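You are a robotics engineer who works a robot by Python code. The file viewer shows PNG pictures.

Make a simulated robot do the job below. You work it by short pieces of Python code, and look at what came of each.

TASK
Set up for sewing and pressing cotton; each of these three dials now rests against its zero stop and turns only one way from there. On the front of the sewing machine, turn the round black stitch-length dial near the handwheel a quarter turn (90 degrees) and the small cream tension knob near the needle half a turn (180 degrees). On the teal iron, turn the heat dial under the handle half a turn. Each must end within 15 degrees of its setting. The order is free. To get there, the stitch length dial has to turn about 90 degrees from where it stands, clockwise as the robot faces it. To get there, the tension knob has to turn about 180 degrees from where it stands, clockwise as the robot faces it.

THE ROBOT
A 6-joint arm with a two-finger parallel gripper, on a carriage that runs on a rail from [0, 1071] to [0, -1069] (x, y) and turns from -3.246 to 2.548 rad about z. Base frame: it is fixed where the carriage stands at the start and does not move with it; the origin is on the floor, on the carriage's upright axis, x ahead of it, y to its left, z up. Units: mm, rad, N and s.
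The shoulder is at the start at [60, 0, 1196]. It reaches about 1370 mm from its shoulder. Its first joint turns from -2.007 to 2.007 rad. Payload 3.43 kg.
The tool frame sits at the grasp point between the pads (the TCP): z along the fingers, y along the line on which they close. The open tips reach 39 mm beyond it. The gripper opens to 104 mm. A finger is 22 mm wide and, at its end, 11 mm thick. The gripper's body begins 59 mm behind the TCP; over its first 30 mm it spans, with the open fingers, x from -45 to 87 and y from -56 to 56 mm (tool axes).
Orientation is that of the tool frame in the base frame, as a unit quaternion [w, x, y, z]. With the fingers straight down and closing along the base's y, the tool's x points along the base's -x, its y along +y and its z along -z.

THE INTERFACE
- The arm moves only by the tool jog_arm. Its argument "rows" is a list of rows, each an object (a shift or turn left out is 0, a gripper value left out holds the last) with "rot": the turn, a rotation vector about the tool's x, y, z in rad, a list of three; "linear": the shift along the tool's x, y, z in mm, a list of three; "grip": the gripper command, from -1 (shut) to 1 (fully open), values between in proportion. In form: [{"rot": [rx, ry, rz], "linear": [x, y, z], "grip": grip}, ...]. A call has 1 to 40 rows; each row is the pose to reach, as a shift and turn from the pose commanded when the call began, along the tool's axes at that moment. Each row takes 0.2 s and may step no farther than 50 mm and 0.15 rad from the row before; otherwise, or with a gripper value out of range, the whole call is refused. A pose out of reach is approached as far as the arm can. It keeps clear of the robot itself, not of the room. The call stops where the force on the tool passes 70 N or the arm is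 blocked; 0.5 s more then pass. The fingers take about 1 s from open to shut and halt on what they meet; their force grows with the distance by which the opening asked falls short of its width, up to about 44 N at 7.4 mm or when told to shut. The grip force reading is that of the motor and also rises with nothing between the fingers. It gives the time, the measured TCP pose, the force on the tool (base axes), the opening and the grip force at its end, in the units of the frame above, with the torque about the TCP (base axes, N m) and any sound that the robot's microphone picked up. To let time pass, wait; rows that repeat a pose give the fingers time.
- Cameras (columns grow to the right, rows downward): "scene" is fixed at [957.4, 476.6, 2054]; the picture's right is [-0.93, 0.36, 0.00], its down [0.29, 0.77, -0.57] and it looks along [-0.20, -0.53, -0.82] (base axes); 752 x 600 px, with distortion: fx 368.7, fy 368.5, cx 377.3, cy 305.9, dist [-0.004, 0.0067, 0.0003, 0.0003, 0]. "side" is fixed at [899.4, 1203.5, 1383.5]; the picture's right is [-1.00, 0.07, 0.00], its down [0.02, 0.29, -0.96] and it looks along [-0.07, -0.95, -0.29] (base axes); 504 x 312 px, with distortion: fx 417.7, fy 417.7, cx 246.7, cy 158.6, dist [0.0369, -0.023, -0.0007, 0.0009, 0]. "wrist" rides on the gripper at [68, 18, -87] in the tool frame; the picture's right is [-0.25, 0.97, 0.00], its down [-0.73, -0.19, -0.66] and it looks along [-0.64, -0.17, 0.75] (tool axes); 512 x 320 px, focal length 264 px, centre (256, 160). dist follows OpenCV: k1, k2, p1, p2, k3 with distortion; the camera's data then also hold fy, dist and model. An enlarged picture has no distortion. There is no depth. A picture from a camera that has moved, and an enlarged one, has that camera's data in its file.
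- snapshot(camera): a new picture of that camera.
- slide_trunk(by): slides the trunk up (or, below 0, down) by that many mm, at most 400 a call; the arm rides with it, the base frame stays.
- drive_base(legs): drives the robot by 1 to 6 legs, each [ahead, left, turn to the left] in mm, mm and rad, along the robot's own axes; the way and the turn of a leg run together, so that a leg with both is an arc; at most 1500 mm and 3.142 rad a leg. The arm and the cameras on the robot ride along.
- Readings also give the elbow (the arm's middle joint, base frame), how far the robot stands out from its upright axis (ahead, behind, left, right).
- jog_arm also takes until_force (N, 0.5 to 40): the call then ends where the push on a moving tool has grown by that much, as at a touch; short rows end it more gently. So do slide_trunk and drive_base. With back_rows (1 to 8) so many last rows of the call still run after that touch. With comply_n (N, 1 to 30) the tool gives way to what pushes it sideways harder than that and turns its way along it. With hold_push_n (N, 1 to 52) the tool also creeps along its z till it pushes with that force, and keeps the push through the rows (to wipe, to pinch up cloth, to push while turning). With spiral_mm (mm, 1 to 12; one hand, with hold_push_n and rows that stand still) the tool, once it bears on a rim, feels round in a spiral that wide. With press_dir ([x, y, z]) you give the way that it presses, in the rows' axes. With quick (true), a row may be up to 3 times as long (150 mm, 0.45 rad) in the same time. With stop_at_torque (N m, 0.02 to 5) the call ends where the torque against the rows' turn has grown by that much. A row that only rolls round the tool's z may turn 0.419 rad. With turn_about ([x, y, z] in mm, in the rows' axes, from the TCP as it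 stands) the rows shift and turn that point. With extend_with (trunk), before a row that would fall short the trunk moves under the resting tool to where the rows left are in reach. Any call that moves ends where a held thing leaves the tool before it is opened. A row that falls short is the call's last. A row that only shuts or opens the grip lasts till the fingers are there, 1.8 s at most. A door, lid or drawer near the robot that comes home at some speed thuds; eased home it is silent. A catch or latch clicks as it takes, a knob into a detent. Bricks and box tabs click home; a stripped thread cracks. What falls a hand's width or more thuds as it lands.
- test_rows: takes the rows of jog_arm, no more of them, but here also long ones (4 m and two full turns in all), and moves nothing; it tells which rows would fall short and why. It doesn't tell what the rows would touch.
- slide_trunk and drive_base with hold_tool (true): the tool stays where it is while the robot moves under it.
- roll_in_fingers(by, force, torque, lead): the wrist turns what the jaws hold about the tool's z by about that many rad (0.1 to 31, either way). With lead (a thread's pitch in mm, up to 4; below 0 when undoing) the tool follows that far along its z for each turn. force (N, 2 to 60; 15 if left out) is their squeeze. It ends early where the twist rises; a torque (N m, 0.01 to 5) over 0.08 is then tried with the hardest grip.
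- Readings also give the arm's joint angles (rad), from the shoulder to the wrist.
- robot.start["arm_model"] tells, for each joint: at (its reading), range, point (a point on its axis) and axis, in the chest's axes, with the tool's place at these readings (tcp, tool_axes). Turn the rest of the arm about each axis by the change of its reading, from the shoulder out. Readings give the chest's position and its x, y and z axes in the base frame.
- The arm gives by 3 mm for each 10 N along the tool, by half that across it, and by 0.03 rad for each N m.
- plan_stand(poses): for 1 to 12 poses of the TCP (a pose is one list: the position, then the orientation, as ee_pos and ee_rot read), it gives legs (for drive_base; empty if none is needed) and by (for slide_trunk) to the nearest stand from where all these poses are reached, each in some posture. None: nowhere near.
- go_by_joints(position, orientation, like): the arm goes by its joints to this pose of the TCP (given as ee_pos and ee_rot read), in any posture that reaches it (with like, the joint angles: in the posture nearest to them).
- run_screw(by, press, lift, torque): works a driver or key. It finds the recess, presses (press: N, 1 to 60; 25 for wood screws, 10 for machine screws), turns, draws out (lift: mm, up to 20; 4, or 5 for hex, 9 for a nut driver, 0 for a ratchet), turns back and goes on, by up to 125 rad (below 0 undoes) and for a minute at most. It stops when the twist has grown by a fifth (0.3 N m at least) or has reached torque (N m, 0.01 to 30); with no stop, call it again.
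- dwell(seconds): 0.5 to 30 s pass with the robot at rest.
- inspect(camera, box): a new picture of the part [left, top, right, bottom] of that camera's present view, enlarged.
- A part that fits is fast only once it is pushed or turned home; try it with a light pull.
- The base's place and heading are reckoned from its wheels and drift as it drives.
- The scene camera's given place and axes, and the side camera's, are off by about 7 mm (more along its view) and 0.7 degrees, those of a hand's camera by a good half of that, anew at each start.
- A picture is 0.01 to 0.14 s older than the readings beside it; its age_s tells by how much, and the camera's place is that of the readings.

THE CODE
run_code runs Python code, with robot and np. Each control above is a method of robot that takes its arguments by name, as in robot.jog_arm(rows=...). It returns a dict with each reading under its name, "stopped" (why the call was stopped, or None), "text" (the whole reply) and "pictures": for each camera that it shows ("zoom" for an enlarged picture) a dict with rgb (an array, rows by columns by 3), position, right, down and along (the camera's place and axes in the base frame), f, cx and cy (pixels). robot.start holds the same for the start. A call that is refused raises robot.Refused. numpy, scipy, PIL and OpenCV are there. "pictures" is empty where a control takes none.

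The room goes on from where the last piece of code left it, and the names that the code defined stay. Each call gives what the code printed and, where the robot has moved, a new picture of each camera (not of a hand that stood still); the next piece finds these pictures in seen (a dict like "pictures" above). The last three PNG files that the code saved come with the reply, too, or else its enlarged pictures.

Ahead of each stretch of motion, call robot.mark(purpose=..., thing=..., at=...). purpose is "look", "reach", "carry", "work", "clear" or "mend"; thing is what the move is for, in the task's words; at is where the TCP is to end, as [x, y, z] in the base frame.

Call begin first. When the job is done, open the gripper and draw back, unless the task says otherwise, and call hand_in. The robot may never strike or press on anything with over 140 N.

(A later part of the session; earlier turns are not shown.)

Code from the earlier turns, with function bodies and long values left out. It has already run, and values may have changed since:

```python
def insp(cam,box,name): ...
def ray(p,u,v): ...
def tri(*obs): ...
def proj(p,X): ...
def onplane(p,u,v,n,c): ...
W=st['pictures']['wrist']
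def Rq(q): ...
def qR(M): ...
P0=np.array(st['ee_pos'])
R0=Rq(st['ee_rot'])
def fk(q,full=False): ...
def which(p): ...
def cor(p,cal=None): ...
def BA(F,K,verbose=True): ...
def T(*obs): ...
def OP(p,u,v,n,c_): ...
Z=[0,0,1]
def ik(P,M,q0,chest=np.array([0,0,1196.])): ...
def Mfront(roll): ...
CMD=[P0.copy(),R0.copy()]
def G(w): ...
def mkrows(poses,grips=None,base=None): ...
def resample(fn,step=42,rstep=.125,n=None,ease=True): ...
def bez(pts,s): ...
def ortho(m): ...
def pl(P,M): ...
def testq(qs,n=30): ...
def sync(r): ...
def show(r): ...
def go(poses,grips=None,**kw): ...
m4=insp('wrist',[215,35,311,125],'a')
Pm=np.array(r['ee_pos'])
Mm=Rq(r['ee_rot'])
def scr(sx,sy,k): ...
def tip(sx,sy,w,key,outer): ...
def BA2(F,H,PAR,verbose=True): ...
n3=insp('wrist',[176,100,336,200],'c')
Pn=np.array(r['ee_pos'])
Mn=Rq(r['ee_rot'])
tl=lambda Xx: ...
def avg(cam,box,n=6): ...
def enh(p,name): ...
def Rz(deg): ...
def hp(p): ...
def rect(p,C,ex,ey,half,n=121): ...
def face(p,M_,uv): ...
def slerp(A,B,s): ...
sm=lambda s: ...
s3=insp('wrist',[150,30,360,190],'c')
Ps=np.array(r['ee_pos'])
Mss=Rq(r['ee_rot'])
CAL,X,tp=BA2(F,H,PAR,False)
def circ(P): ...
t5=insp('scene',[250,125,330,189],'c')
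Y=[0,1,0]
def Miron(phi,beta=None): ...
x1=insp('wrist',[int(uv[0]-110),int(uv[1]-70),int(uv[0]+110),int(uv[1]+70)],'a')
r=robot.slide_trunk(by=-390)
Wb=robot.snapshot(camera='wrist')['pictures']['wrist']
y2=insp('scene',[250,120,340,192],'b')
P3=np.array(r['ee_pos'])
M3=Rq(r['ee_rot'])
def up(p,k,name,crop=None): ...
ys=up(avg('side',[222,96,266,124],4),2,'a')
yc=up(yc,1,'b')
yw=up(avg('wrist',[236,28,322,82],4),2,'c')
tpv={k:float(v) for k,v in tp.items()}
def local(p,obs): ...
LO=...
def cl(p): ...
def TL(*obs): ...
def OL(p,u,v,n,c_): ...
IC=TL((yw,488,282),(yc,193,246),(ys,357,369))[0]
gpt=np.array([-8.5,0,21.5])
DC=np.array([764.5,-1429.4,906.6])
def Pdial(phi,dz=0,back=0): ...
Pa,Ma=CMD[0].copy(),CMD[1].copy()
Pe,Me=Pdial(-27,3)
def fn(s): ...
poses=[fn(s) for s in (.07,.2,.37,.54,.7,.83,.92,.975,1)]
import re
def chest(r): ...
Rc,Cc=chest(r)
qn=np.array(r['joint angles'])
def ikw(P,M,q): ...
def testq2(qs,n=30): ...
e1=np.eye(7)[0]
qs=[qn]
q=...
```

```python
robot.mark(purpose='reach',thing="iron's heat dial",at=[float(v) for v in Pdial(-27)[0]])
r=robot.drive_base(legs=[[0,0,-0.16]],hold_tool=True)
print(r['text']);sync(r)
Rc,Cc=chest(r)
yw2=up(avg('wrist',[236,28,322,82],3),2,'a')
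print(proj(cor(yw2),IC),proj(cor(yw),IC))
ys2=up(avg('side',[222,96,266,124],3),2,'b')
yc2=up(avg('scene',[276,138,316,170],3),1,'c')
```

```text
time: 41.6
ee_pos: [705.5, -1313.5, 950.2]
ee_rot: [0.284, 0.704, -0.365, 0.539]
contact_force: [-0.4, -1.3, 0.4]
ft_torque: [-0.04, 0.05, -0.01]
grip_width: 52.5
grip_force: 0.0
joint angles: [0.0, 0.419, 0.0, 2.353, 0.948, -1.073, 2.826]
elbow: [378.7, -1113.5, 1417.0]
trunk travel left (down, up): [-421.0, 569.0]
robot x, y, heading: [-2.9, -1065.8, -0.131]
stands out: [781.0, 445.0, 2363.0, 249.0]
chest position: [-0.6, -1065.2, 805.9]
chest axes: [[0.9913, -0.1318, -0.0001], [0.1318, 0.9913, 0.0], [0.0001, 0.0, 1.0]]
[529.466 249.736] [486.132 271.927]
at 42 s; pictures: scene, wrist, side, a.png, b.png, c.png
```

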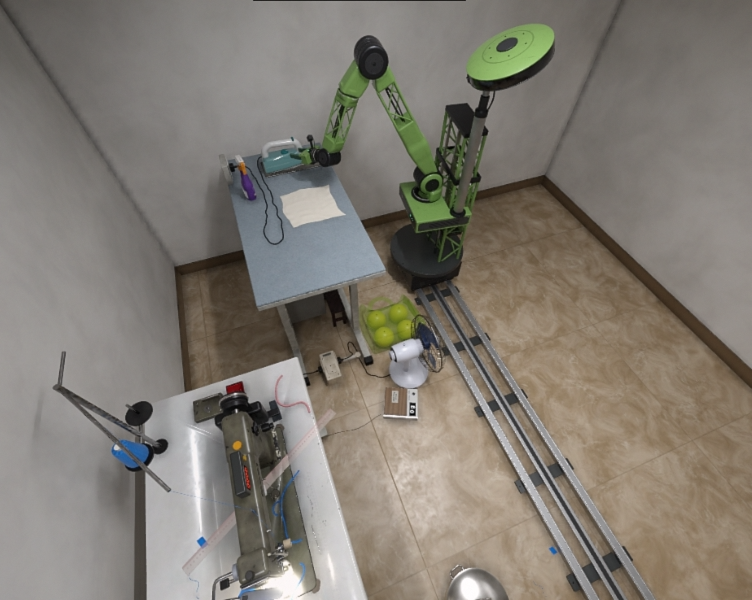

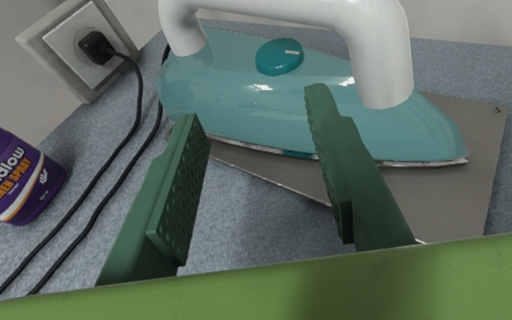

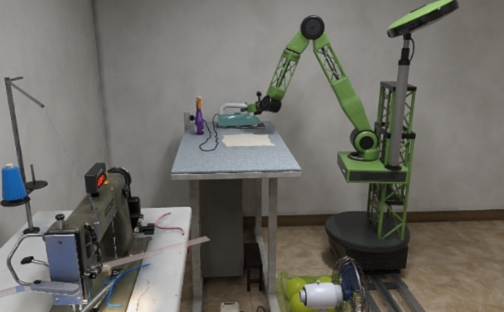

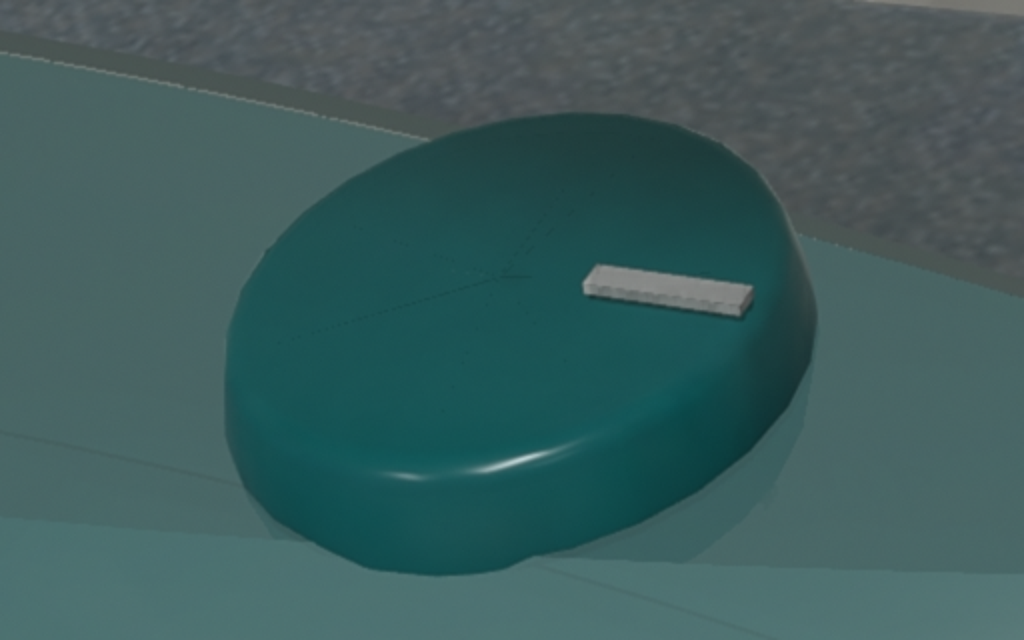

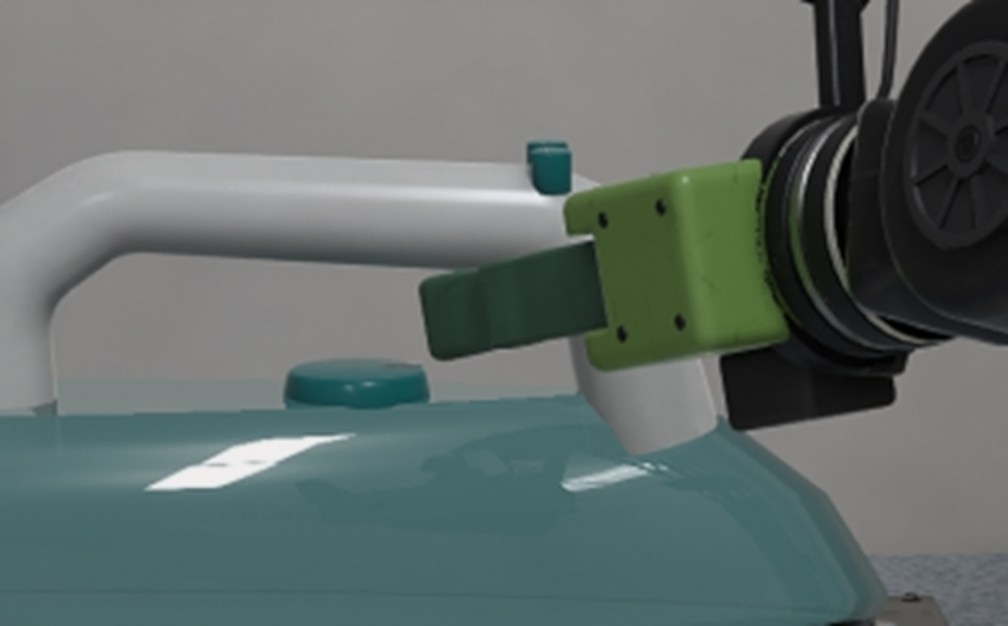

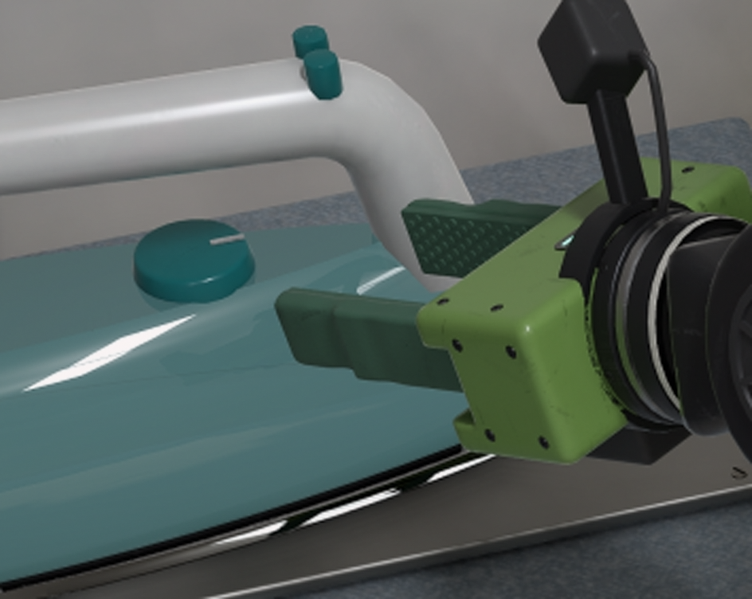

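```python
P3=np.array(r['ee_pos']);M3=Rq(r['ee_rot'])
LO={0:local(yc2,[((457,345),scr(1,-1,0)),((511,352),scr(1,-1,1)),((489,435),scr(-1,-1,0)),((543,442),scr(-1,-1,1))]),
    1:local(ys2,[((602,219),scr(1,-1,0)),((660,206),scr(1,-1,1)),((622,333),scr(-1,-1,0)),((680,321),scr(-1,-1,1))]),2:np.zeros(3)}
IC2,e=TL((yw2,503,276),(yc2,193,246),(ys2,357,369));print(IC2,e)
ICm=.4*IC+.6*IC2;DC=ICm-[0,0,2.1]
Pa,Ma=CMD[0].copy(),CMD[1].copy()
Pe,Me=Pdial(-27,3)
poses=[fn(s) for s in (.07,.2,.37,.54,.7,.83,.92,.975,1)]
t=robot.test_rows(rows=mkrows(poses+[Pdial(ph) for ph in range(-27,38,6)]))['text'];print(t)
if t.startswith('every') and np.linalg.norm(IC2-IC)<4:
    r=go(poses)
    za=up(avg('wrist',[165,65,345,178],3),2,'a')
    zb=up(avg('side',[222,100,258,122],3),2,'b')
    zc=up(avg('scene',[270,138,310,170],3),1,'c')
```

```text
[[ 3.815 -2.476  2.989]
 [ 3.741 -2.512  2.988]
 [ 3.525 -2.467  2.937]
 [ 3.614 -2.448  2.815]]
[[ 3.363  0.068 -2.076]
 [ 3.387  0.051 -2.129]
 [ 3.581  0.057 -2.01 ]
 [ 3.579  0.038 -2.045]]
[  763.784 -1425.534   910.261] [0.7, 1.4, 0.8]
every row is in reach
at 42 s; pictures: scene, wrist, side
```

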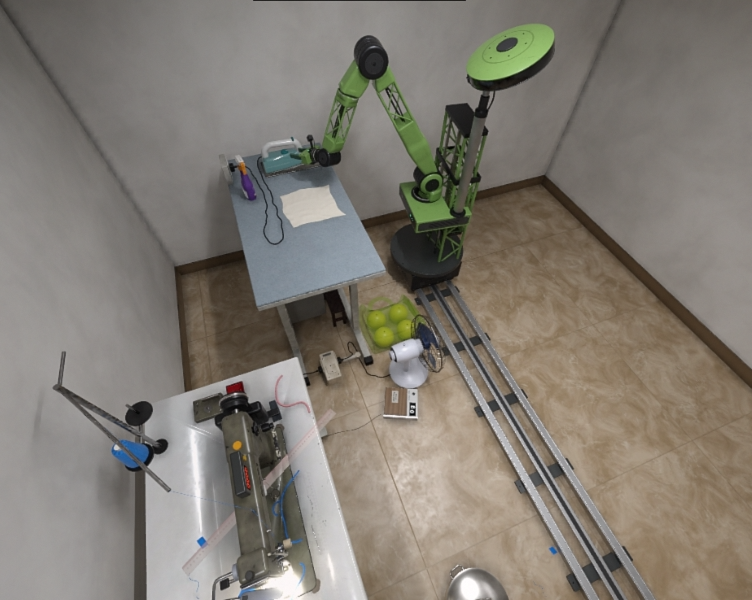

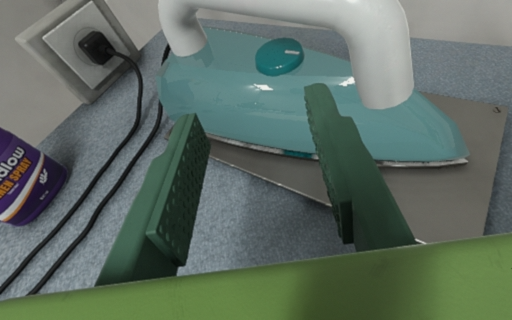

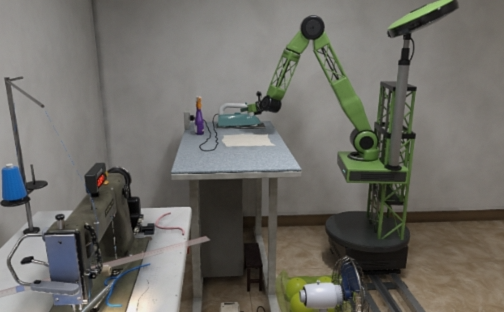

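```python
def camtool(p,P_,M_): return M_.T@(p['position']-P_),M_.T@np.array([p['right'],p['down'],p['along']]).T
for p,P_,M_ in [(W,P0,R0),(m4,Pm,Mm),(n3,Pn,Mn),(s3,Ps,Mss),(yw,np.array([706.2,-1314.0,950.5]),Rq([0.283,0.704,-0.367,0.538])),(yw2,P3,M3),(seen['wrist'],P3,M3)]:
    a_,b_=camtool(p,P_,M_);print(a_,b_[:,2],b_[:,0])
CT=np.mean([camtool(p,P_,M_)[0] for p,P_,M_ in [(W,P0,R0),(m4,Pm,Mm),(n3,Pn,Mn),(s3,Ps,Mss)]],0)
CR=ortho(np.mean([camtool(p,P_,M_)[1] for p,P_,M_ in [(W,P0,R0),(m4,Pm,Mm),(n3,Pn,Mn),(s3,Ps,Mss)]],0))
def at(p,P_,M_):
    q=dict(p);q['position']=P_+M_@CT;q['right'],q['down'],q['along']=(M_@CR).T;return q
print(TL((at(yw2,P3,M3),503,276),(yc2,193,246),(ys2,357,369)))
```

```text
[ 66.761  17.128 -86.151] [-0.636 -0.164  0.754] [-0.251  0.968 -0.002]
[ 69.137  17.53  -86.545] [-0.636 -0.168  0.753] [-0.255  0.967 -0.   ]
[ 68.931  17.921 -86.04 ] [-0.636 -0.167  0.754] [-0.254  0.967  0.001]
[ 68.576  18.078 -83.385] [-0.635 -0.167  0.754] [-0.253  0.967  0.002]
[ 67.828  18.79  -86.473] [-0.636 -0.166  0.754] [-0.252  0.968  0.001]
[ 67.135  15.556 -85.904] [-0.635 -0.168  0.754] [-0.255  0.967  0.   ]
[ 67.135  15.556 -85.904] [-0.635 -0.168  0.754] [-0.255  0.967  0.   ]
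(array([  763.528, -1428.644,   909.391]), [0.2, 0.8, 0.6])
at 42 s; pictures: none, as the robot has not moved
```

```python
ICm=np.array([763.9,-1428.9,909.1]);DC=ICm-[0,0,2.1]
Pe,Me=Pdial(-27,3)
poses=[fn(s) for s in (.07,.2,.37,.54,.7,.83,.92,.975,1)]
r=go(poses)
za=up(avg('wrist',[165,65,345,178],3),2,'a')
zb=up(avg('side',[222,100,258,122],3),2,'b')
zc=up(avg('scene',[270,138,310,170],3),1,'c')
```

```text
time: 43.8
ee_pos: [754.6, -1410.3, 921.7]
ee_rot: [0.335, 0.653, -0.402, 0.547]
contact_force: [0.4, 0.0, 0.2]
ft_torque: [0.01, -0.03, 0.0]
grip_width: 52.5
grip_force: 0.0
joint angles: [0.112, 0.553, 0.0, 2.203, 0.949, -1.152, 2.827]
elbow: [449.7, -1172.2, 1370.4]
joints allow a turn about the tool's z of: [0.175, -5.76]
trunk travel left (down, up): [-421.0, 569.0]
robot x, y, heading: [-2.9, -1065.9, -0.131]
stands out: [843.0, 445.0, 2363.0, 289.0]
chest position: [-0.6, -1065.3, 805.9]
chest axes: [[0.9913, -0.132, 0.0], [0.132, 0.9913, 0.0], [0.0, 0.0, 1.0]]
err [-0.358  1.05  -0.404] [-0.101 -0.176  0.151]
at 44 s; pictures: scene, wrist, side, a.png, b.png, c.png
```

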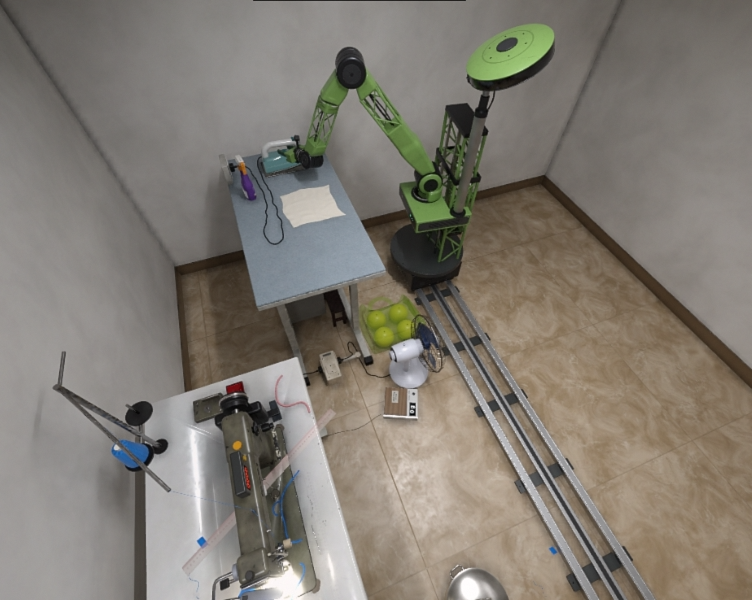

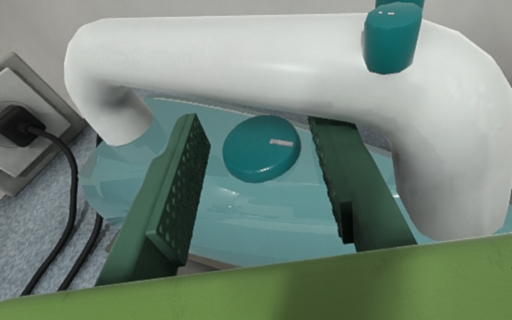

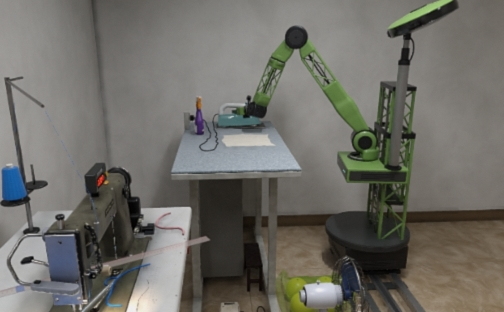

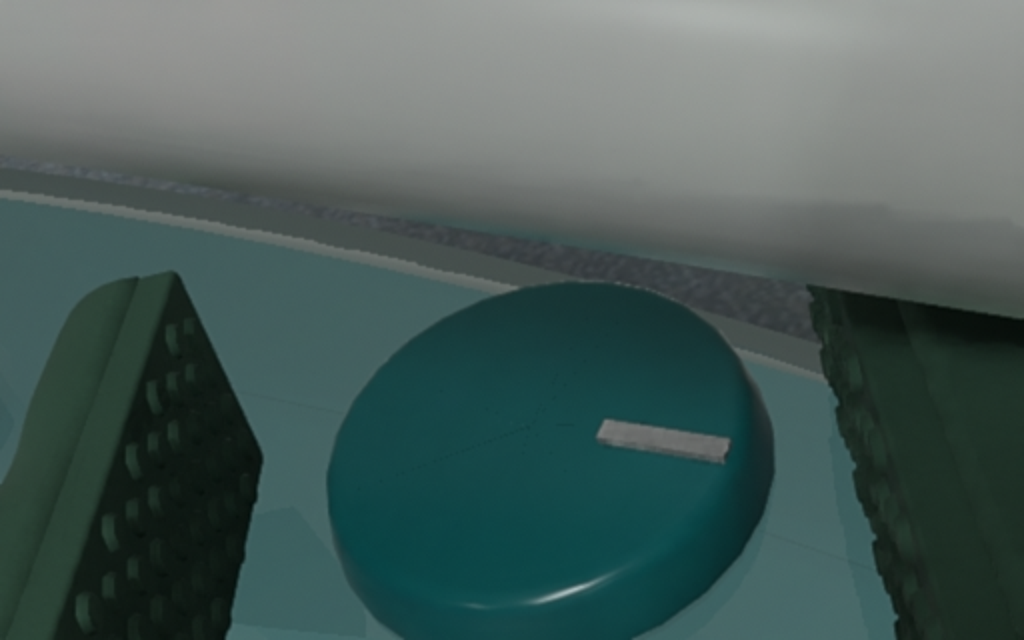

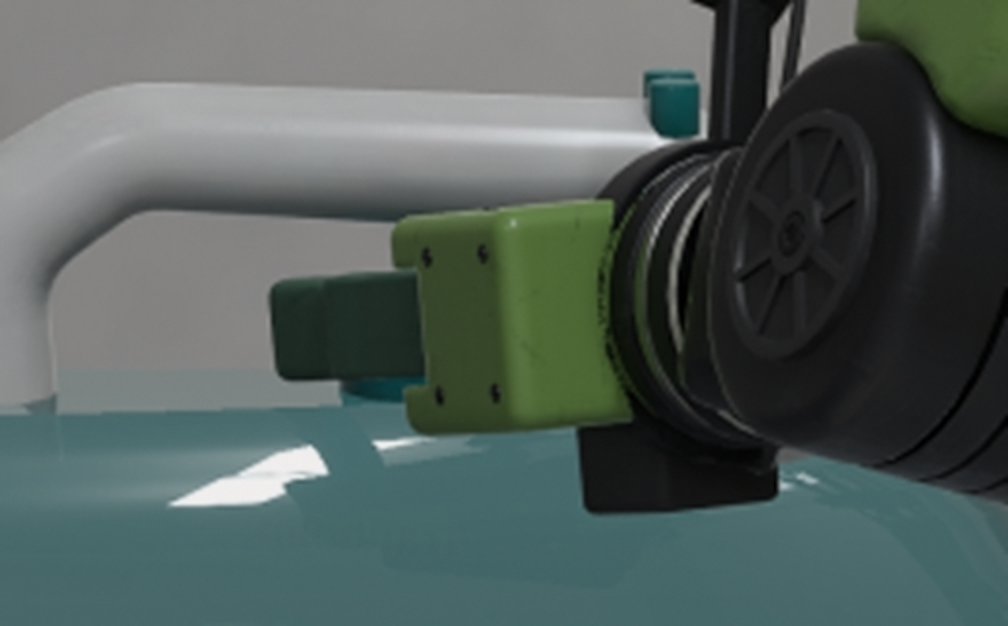

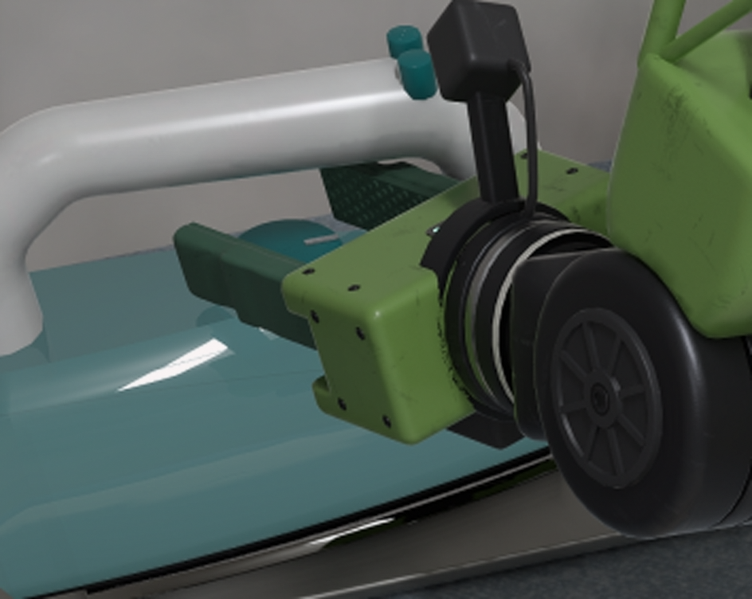

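```python
Pprev,Mprev=P3,M3
P3=np.array(r['ee_pos']);M3=Rq(r['ee_rot'])
LO={0:local(zc,[((315,316),scr(1,-1,0)),((361,333),scr(1,-1,1)),((342,404),scr(-1,-1,0)),((387,420),scr(-1,-1,1))]),
    1:local(zb,[((427,257),scr(1,-1,0)),((483,253),scr(1,-1,1)),((440,396),scr(-1,-1,0)),((496,392),scr(-1,-1,1))]),2:np.zeros(3)}
zaa=at(za,P3,M3)
I3,e=TL((zaa,527,427),(yc2,193,246),(ys2,357,369));print(I3,e,M3.T@(I3-P3))
print('wrist only',TL((zaa,527,427),(at(yw2,Pprev,Mprev),503,276)))
cn=OL(zaa,262,460,M3[:,0],P3@M3[:,0]-10.4);print('corner',cn,M3.T@(cn-P3))
for g in (2,3,4,5,6,7): print(g,proj(cl(zaa),cn-[0,0,2*g]))
def ptr(p,uv1,uv2):
    d=OL(p,*uv2,Z,909.8)-OL(p,*uv1,Z,909.8);return np.degrees(np.arctan2(d[1],d[0]))%360
print('pointer',ptr(zaa,(601,428),(727,447)),ptr(at(yw2,Pprev,Mprev),(591,274),(747,295)))
```

```text
[[ 3.829 -2.287  3.015]
 [ 4.007 -2.349  3.008]
 [ 3.776 -2.396  3.098]
 [ 3.865 -2.206  2.715]]
[[ 3.511  0.104 -1.709]
 [ 3.555  0.091 -1.75 ]
 [ 3.567  0.084 -1.523]
 [ 3.61   0.116 -1.809]]
[  763.674 -1428.235   909.728] [0.1, 0.6, 0.5] [-8.232  0.04  21.899]
wrist only (array([  763.89 , -1428.528,   909.353]), [0.2, 0.2])
corner [  790.183 -1421.719   906.479] [-10.4   -26.543  28.557]
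2 [277.708 486.754]
3 [285.319 499.716]
4 [292.774 512.414]
5 [300.079 524.855]
6 [307.237 537.047]
7 [314.253 548.998]
pointer 180.56772600836217 180.58460816284216
at 44 s; pictures: none, as the robot has not moved
```

```python
ERR=P3-CMD[0]
fw=Me[:,2]*[1,1,0];fw/=np.linalg.norm(fw)
Pg=CMD[0]+1.5*fw+[0,0,-2.7]
r=go([(Pg,Me),(Pg,Me)],[None,G(35.5)])
def wr(name='a'):
    p=at(up(avg('wrist',[170,80,350,192],2),2,name),np.array(r['ee_pos']),Rq(r['ee_rot']));return p
zd=wr()
ze=up(avg('side',[222,100,258,122],2),2,'b')
```

```text
time: 44.9
ee_pos: [756.4, -1412.7, 919.6]
ee_rot: [0.335, 0.654, -0.401, 0.547]
contact_force: [-0.1, 0.3, -1.0]
ft_torque: [0.03, 0.07, 0.01]
grip_width: 40.4
grip_force: 25.4
joint angles: [0.113, 0.559, 0.0, 2.201, 0.946, -1.154, 2.831]
elbow: [450.6, -1172.8, 1363.0]
joints allow a turn about the tool's z of: [0.175, -5.76]
trunk travel left (down, up): [-421.0, 569.0]
robot x, y, heading: [-2.9, -1065.8, -0.131]
stands out: [837.0, 445.0, 2363.0, 286.0]
chest position: [-0.6, -1065.2, 805.9]
chest axes: [[0.9913, -0.132, 0.0], [0.132, 0.9913, 0.0], [0.0, 0.0, 1.0]]
err [ 0.761 -0.014  0.196] [ 0.001 -0.2    0.03 ]
at 45 s; pictures: scene, wrist, side, a.png, b.png
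```

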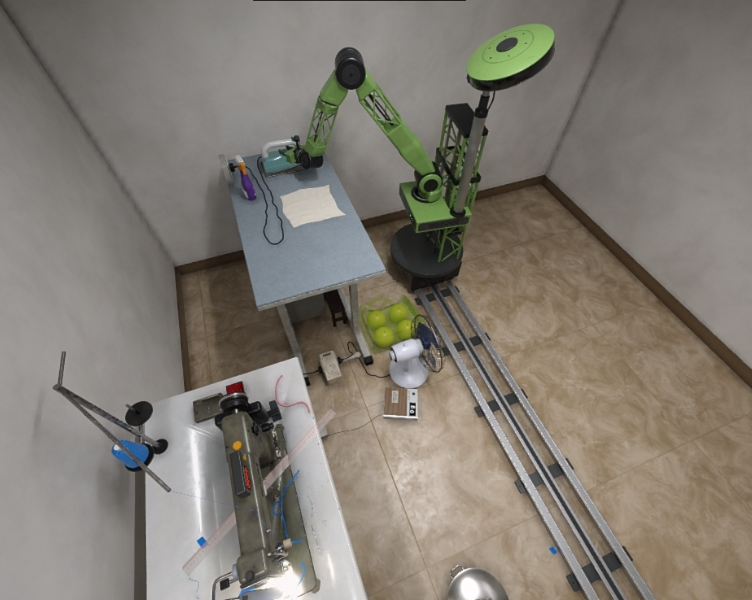

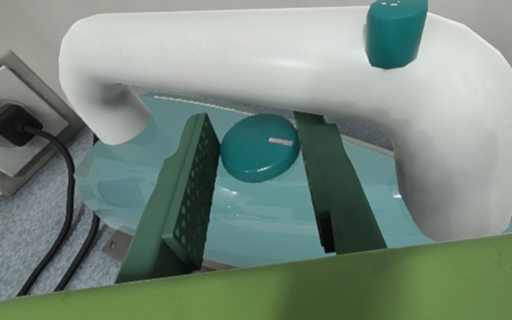

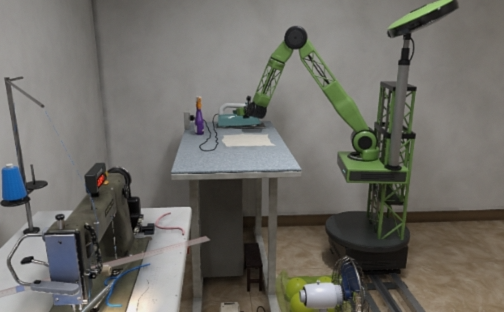

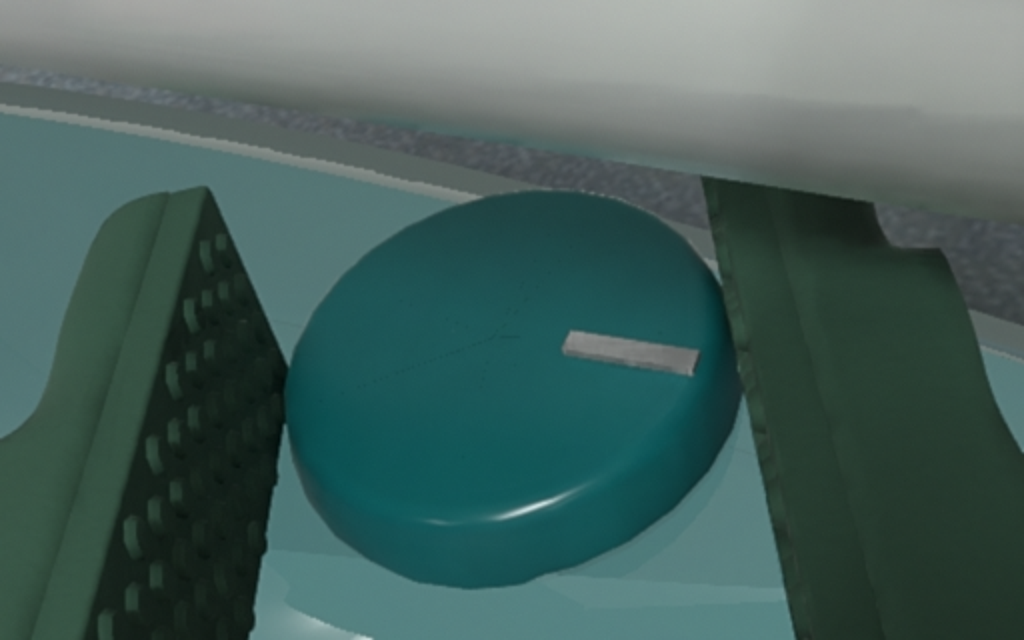

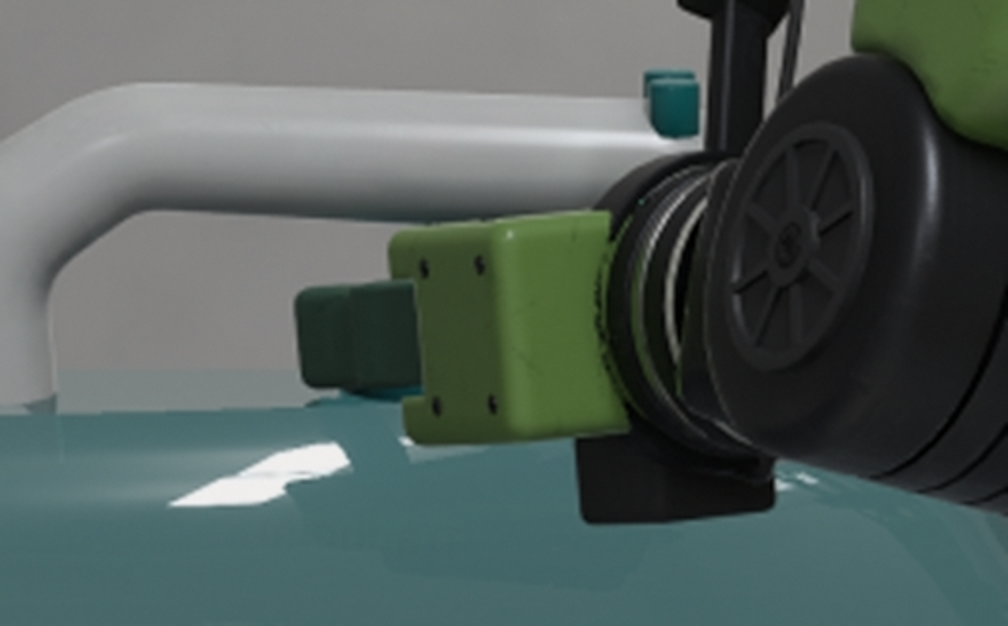

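```python
Pq=np.array(r['ee_pos']);Mq=Rq(r['ee_rot'])
cw=OL(zd,493,338,Z,909.5);print(cw,Mq.T@(cw-Pq),ptr(zd,(566,339),(696,358)))
AXIS=CMD[0]+CMD[1]@np.array([-5.6,0,19.5]);print(AXIS)
Pg0,Mg0_=CMD[0].copy(),CMD[1].copy()
def arc(phi,dz=0):
    Rr=Rz(-(phi+27));return AXIS+Rr@(Pg0-AXIS)+[0,0,dz],Rr@Mg0_
print(arc(33)[1]-Miron(33))
robot.mark(purpose='work',thing="iron's heat dial",at=[float(v) for v in arc(33)[0]])
r=go([arc(-27+t) for t in (1,2,3,4,5)],stop_at_torque=0.25)
zf=wr()
zg=up(avg('scene',[250,120,340,192],1),1,'b')
```

```text
[  765.303 -1429.774   909.5  ] [-6.531 -0.178 20.739] 180.94966445448986
[  763.915 -1428.93    910.503]
[[ 0. -0.  0.]
 [-0.  0. -0.]
 [ 0.  0.  0.]]
time: 46.2
ee_pos: [756.8, -1411.5, 919.0]
ee_rot: [0.357, 0.637, -0.427, 0.533]
contact_force: [2.9, 0.8, 0.7]
ft_torque: [-0.01, 0.01, 0.08]
grip_width: 40.4
grip_force: 25.6
joint angles: [0.096, 0.569, 0.0, 2.169, 1.056, -1.175, 2.789]
elbow: [460.1, -1165.4, 1362.8]
joints allow a turn about the tool's z of: [0.175, -5.76]
trunk travel left (down, up): [-421.0, 569.0]
robot x, y, heading: [-2.9, -1065.8, -0.131]
stands out: [838.0, 444.0, 2363.0, 284.0]
chest position: [-0.5, -1065.2, 805.9]
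chest axes: [[0.9913, -0.1317, -0.0002], [0.1317, 0.9913, -0.0001], [0.0002, 0.0001, 1.0]]
err [-0.286  0.526 -0.404] [ 0.346 -0.173 -0.04 ]
at 46 s; pictures: scene, wrist, side, a.png, b.png
```

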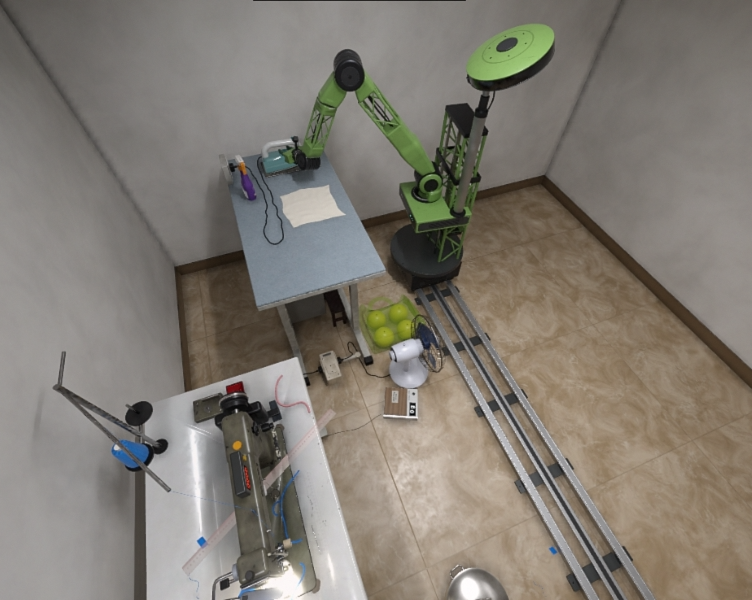

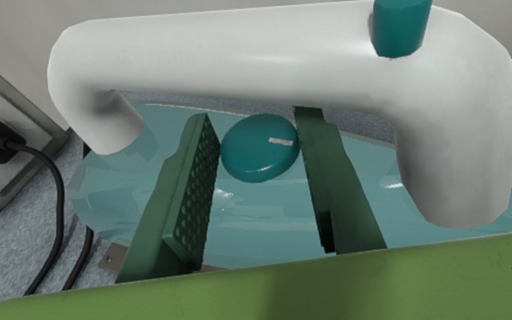

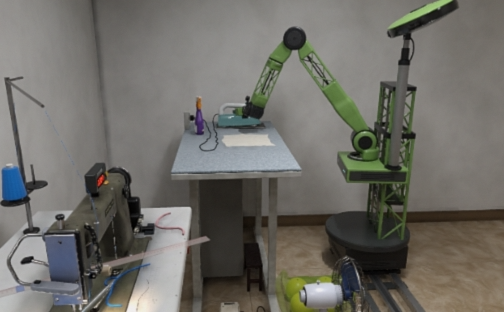

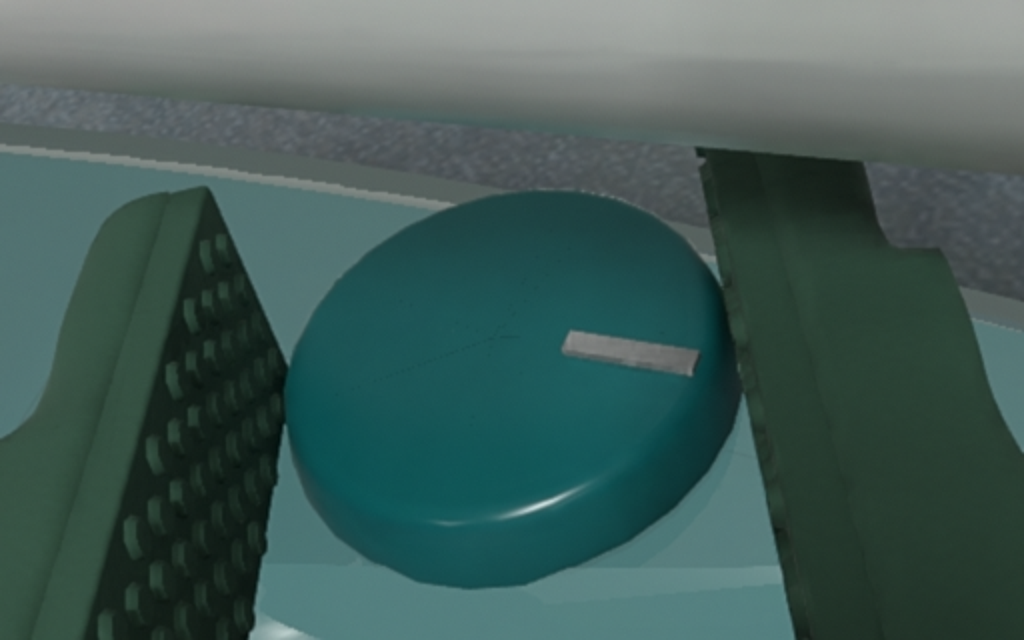

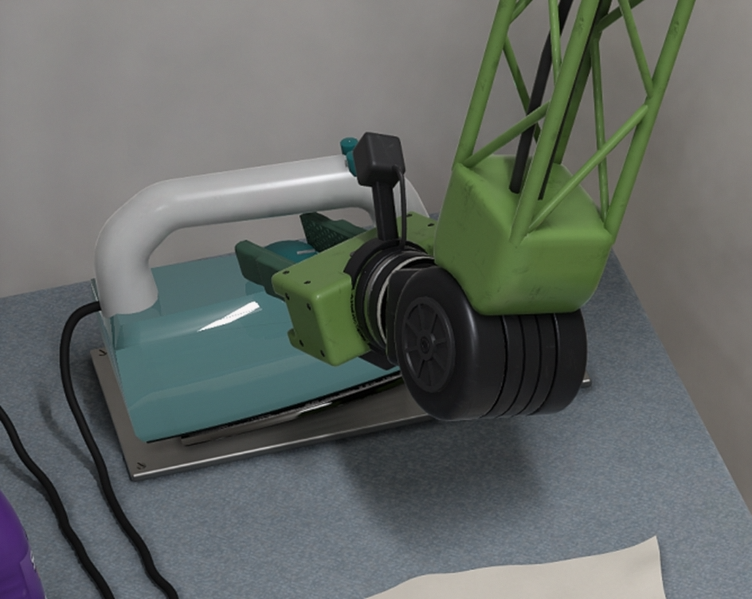

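```python
def sweep(a0,a1,n,dz=0):
    w=np.ones(n);w[:2]=[.35,.7];w[-2:]=[.7,.35];u=np.cumsum(w)/w.sum()
    return [arc(a0+(a1-a0)*s,dz*np.sin(np.pi*s)**.5 if s<.999 else 0) for s in u]
r=go(sweep(-22,33,13),stop_at_torque=0.45)
zf=wr()
zg=up(avg('scene',[225,115,335,203],1),1,'b')
```

```text
time: 49.0
ee_pos: [774.2, -1412.6, 918.1]
ee_rot: [-0.566, -0.367, 0.673, -0.305]
contact_force: [-2.9, 1.9, -0.3]
ft_torque: [0.1, 0.19, -0.15]
grip_width: 40.4
grip_force: 26.1
joint angles: [0.061, 0.761, 0.0, 1.667, 1.977, -1.681, 2.478]
elbow: [558.4, -1170.5, 1276.4]
joints allow a turn about the tool's z of: [0.524, -5.411]
trunk travel left (down, up): [-421.0, 569.0]
robot x, y, heading: [-2.9, -1065.8, -0.131]
stands out: [975.0, 444.0, 2363.0, 282.0]
chest position: [-0.7, -1065.2, 805.9]
chest axes: [[0.9913, -0.1318, 0.0001], [0.1318, 0.9913, 0.0], [-0.0001, 0.0, 1.0]]
err [ 0.355  1.04  -1.304] [-0.075 -0.024 -0.272]
at 49 s; pictures: scene, wrist, side, a.png, b.png
```

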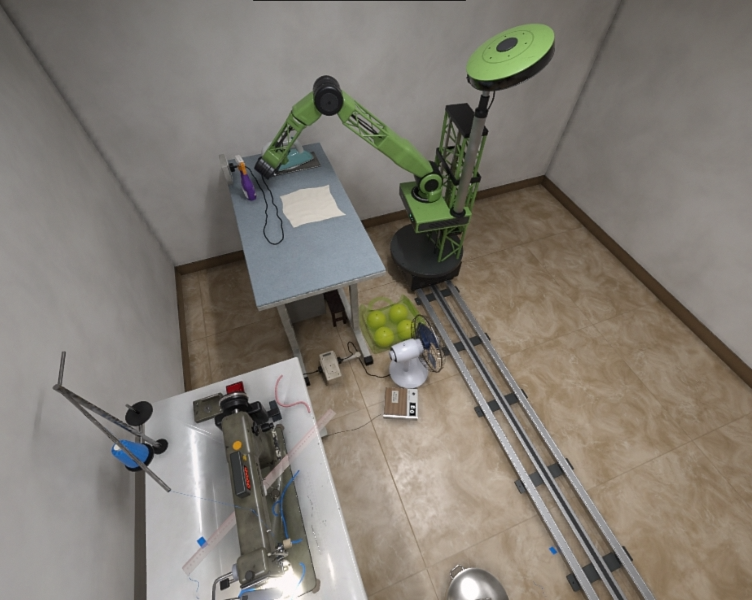

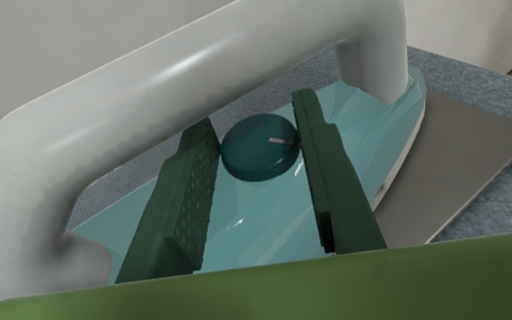

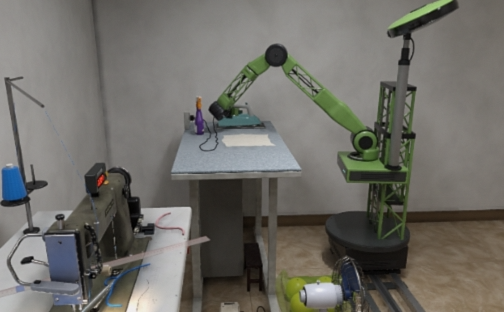

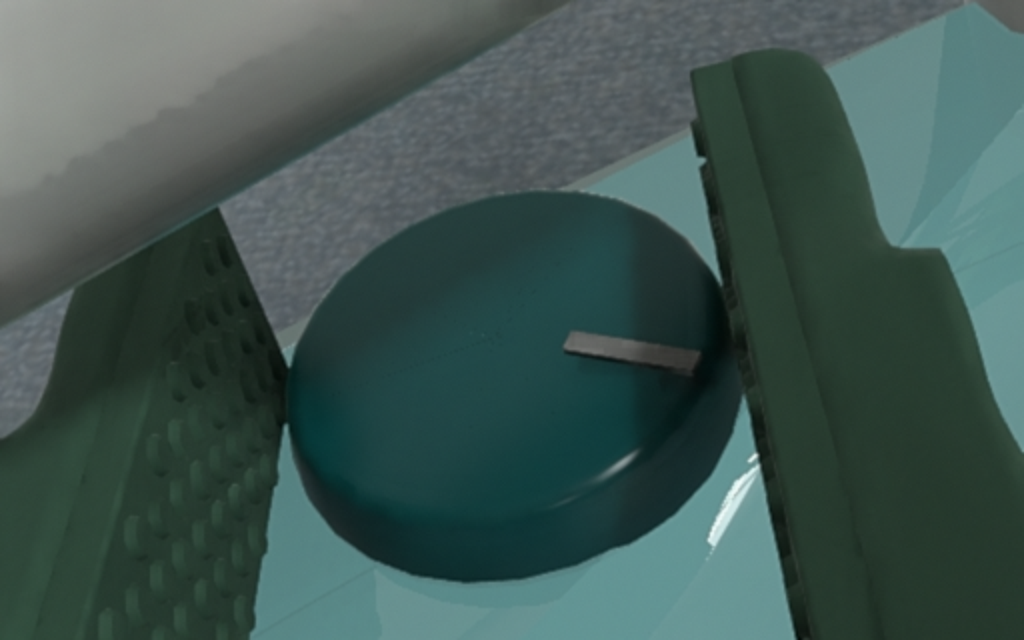

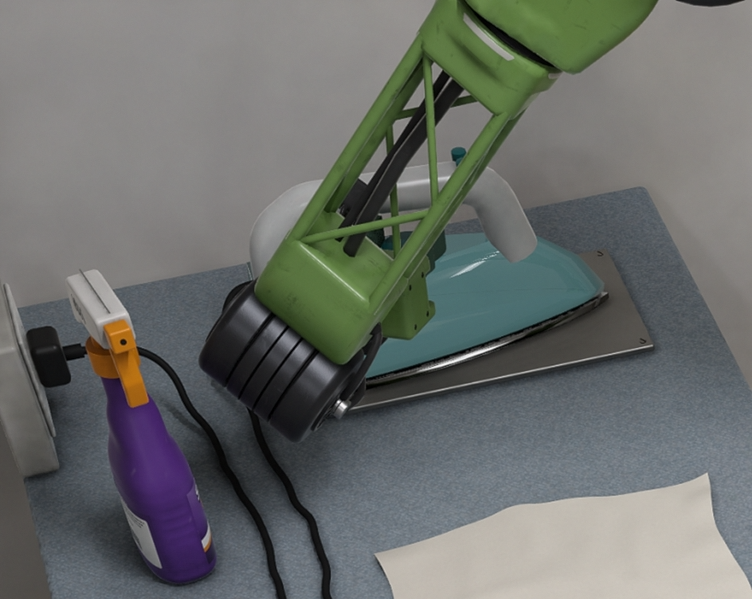

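```python
print('pointer',ptr(zf,(567,340),(697,358)))
def regrip():
    robot.mark(purpose='reach',thing="iron's heat dial",at=[float(v) for v in arc(-27)[0]])
    back=sweep(33,-27,12,1.5)
    return go([(CMD[0].copy(),CMD[1].copy())]+back+[back[-1]],[G(50)]+[None]*len(back)+[G(35.5)])
r=regrip()
zf=wr()
```

```text
pointer 121.62124808852495
time: 53.4
ee_pos: [755.8, -1411.5, 918.3]
ee_rot: [0.333, 0.653, -0.401, 0.549]
contact_force: [0.1, -0.9, 0.2]
ft_torque: [0.01, -0.02, 0.02]
grip_width: 40.9
grip_force: 25.9
joint angles: [0.113, 0.559, 0.0, 2.204, 0.937, -1.155, 2.84]
elbow: [453.1, -1172.6, 1363.6]
joints allow a turn about the tool's z of: [0.175, -5.76]
trunk travel left (down, up): [-421.0, 569.0]
robot x, y, heading: [-2.9, -1065.9, -0.131]
stands out: [837.0, 445.0, 2363.0, 285.0]
chest position: [-0.7, -1065.3, 806.0]
chest axes: [[0.9913, -0.1319, 0.0001], [0.1319, 0.9913, 0.0001], [-0.0001, -0.0001, 1.0]]
err [ 0.161  1.186 -1.104] [ 0.204 -0.08   0.278]
at 53 s; pictures: scene, wrist, side, a.png
```

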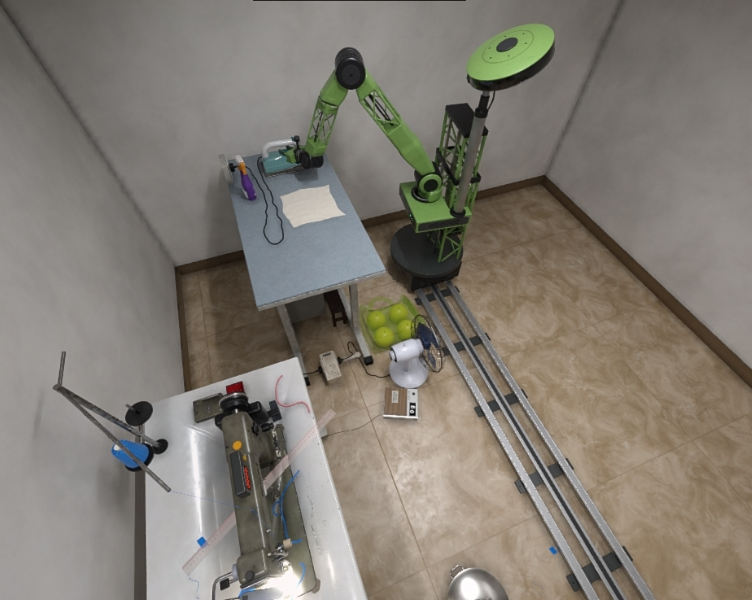

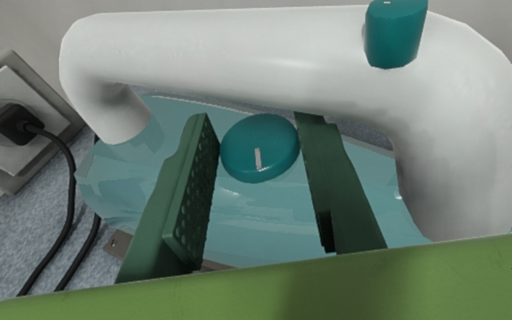

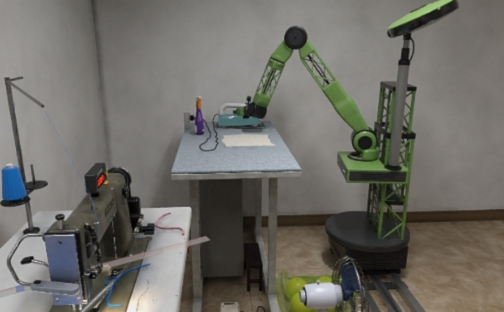

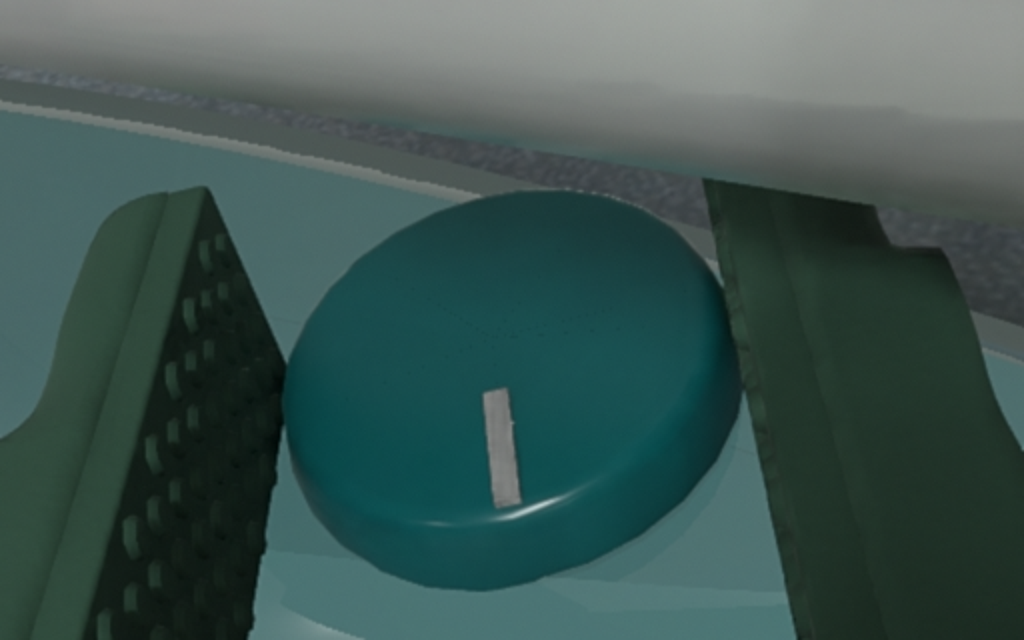

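```python
print('pointer',ptr(zf,(495,390),(508,500)))
robot.mark(purpose='work',thing="iron's heat dial",at=[float(v) for v in arc(33)[0]])
r=go(sweep(-27,33,14),stop_at_torque=0.45)
zf1=wr('b')
if not r['stopped']:
    r=regrip()
    zf=wr()
```

```text
pointer 119.56532236484892
time: 56.4
ee_pos: [773.2, -1412.6, 918.6]
ee_rot: [-0.565, -0.368, 0.673, -0.305]
contact_force: [-2.3, 3.6, -1.2]
ft_torque: [0.09, 0.18, -0.09]
grip_width: 40.9
grip_force: 25.8
joint angles: [0.061, 0.759, 0.0, 1.669, 1.977, -1.677, 2.48]
elbow: [558.9, -1171.2, 1275.3]
joints allow a turn about the tool's z of: [0.524, -5.411]
trunk travel left (down, up): [-421.0, 569.0]
robot x, y, heading: [-2.9, -1065.8, -0.131]
stands out: [974.0, 444.0, 2363.0, 282.0]
chest position: [-0.6, -1065.1, 805.9]
chest axes: [[0.9913, -0.1316, 0.0], [0.1316, 0.9913, -0.0001], [0.0, 0.0001, 1.0]]
heard: click
err [-0.645  1.04  -0.804] [ 0.031 -0.137 -0.314]
time: 60.6
ee_pos: [756.1, -1411.4, 919.6]
ee_rot: [0.336, 0.653, -0.401, 0.547]
contact_force: [0.0, -1.2, 0.4]
ft_torque: [0.02, 0.02, -0.01]
grip_width: 40.0
grip_force: 26.2
joint angles: [0.113, 0.559, 0.0, 2.203, 0.948, -1.155, 2.831]
elbow: [451.4, -1170.5, 1366.3]
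joints allow a turn about the tool's z of: [0.175, -5.76]
trunk travel left (down, up): [-421.0, 569.0]
robot x, y, heading: [-2.9, -1065.9, -0.131]
stands out: [836.0, 445.0, 2363.0, 286.0]
chest position: [-0.6, -1065.3, 805.9]
chest axes: [[0.9913, -0.132, 0.0], [0.132, 0.9913, 0.0], [0.0, 0.0, 1.0]]
err [0.461 1.286 0.196] [-0.113 -0.092  0.013]
at 61 s; pictures: scene, wrist, side, b.png, a.png
```

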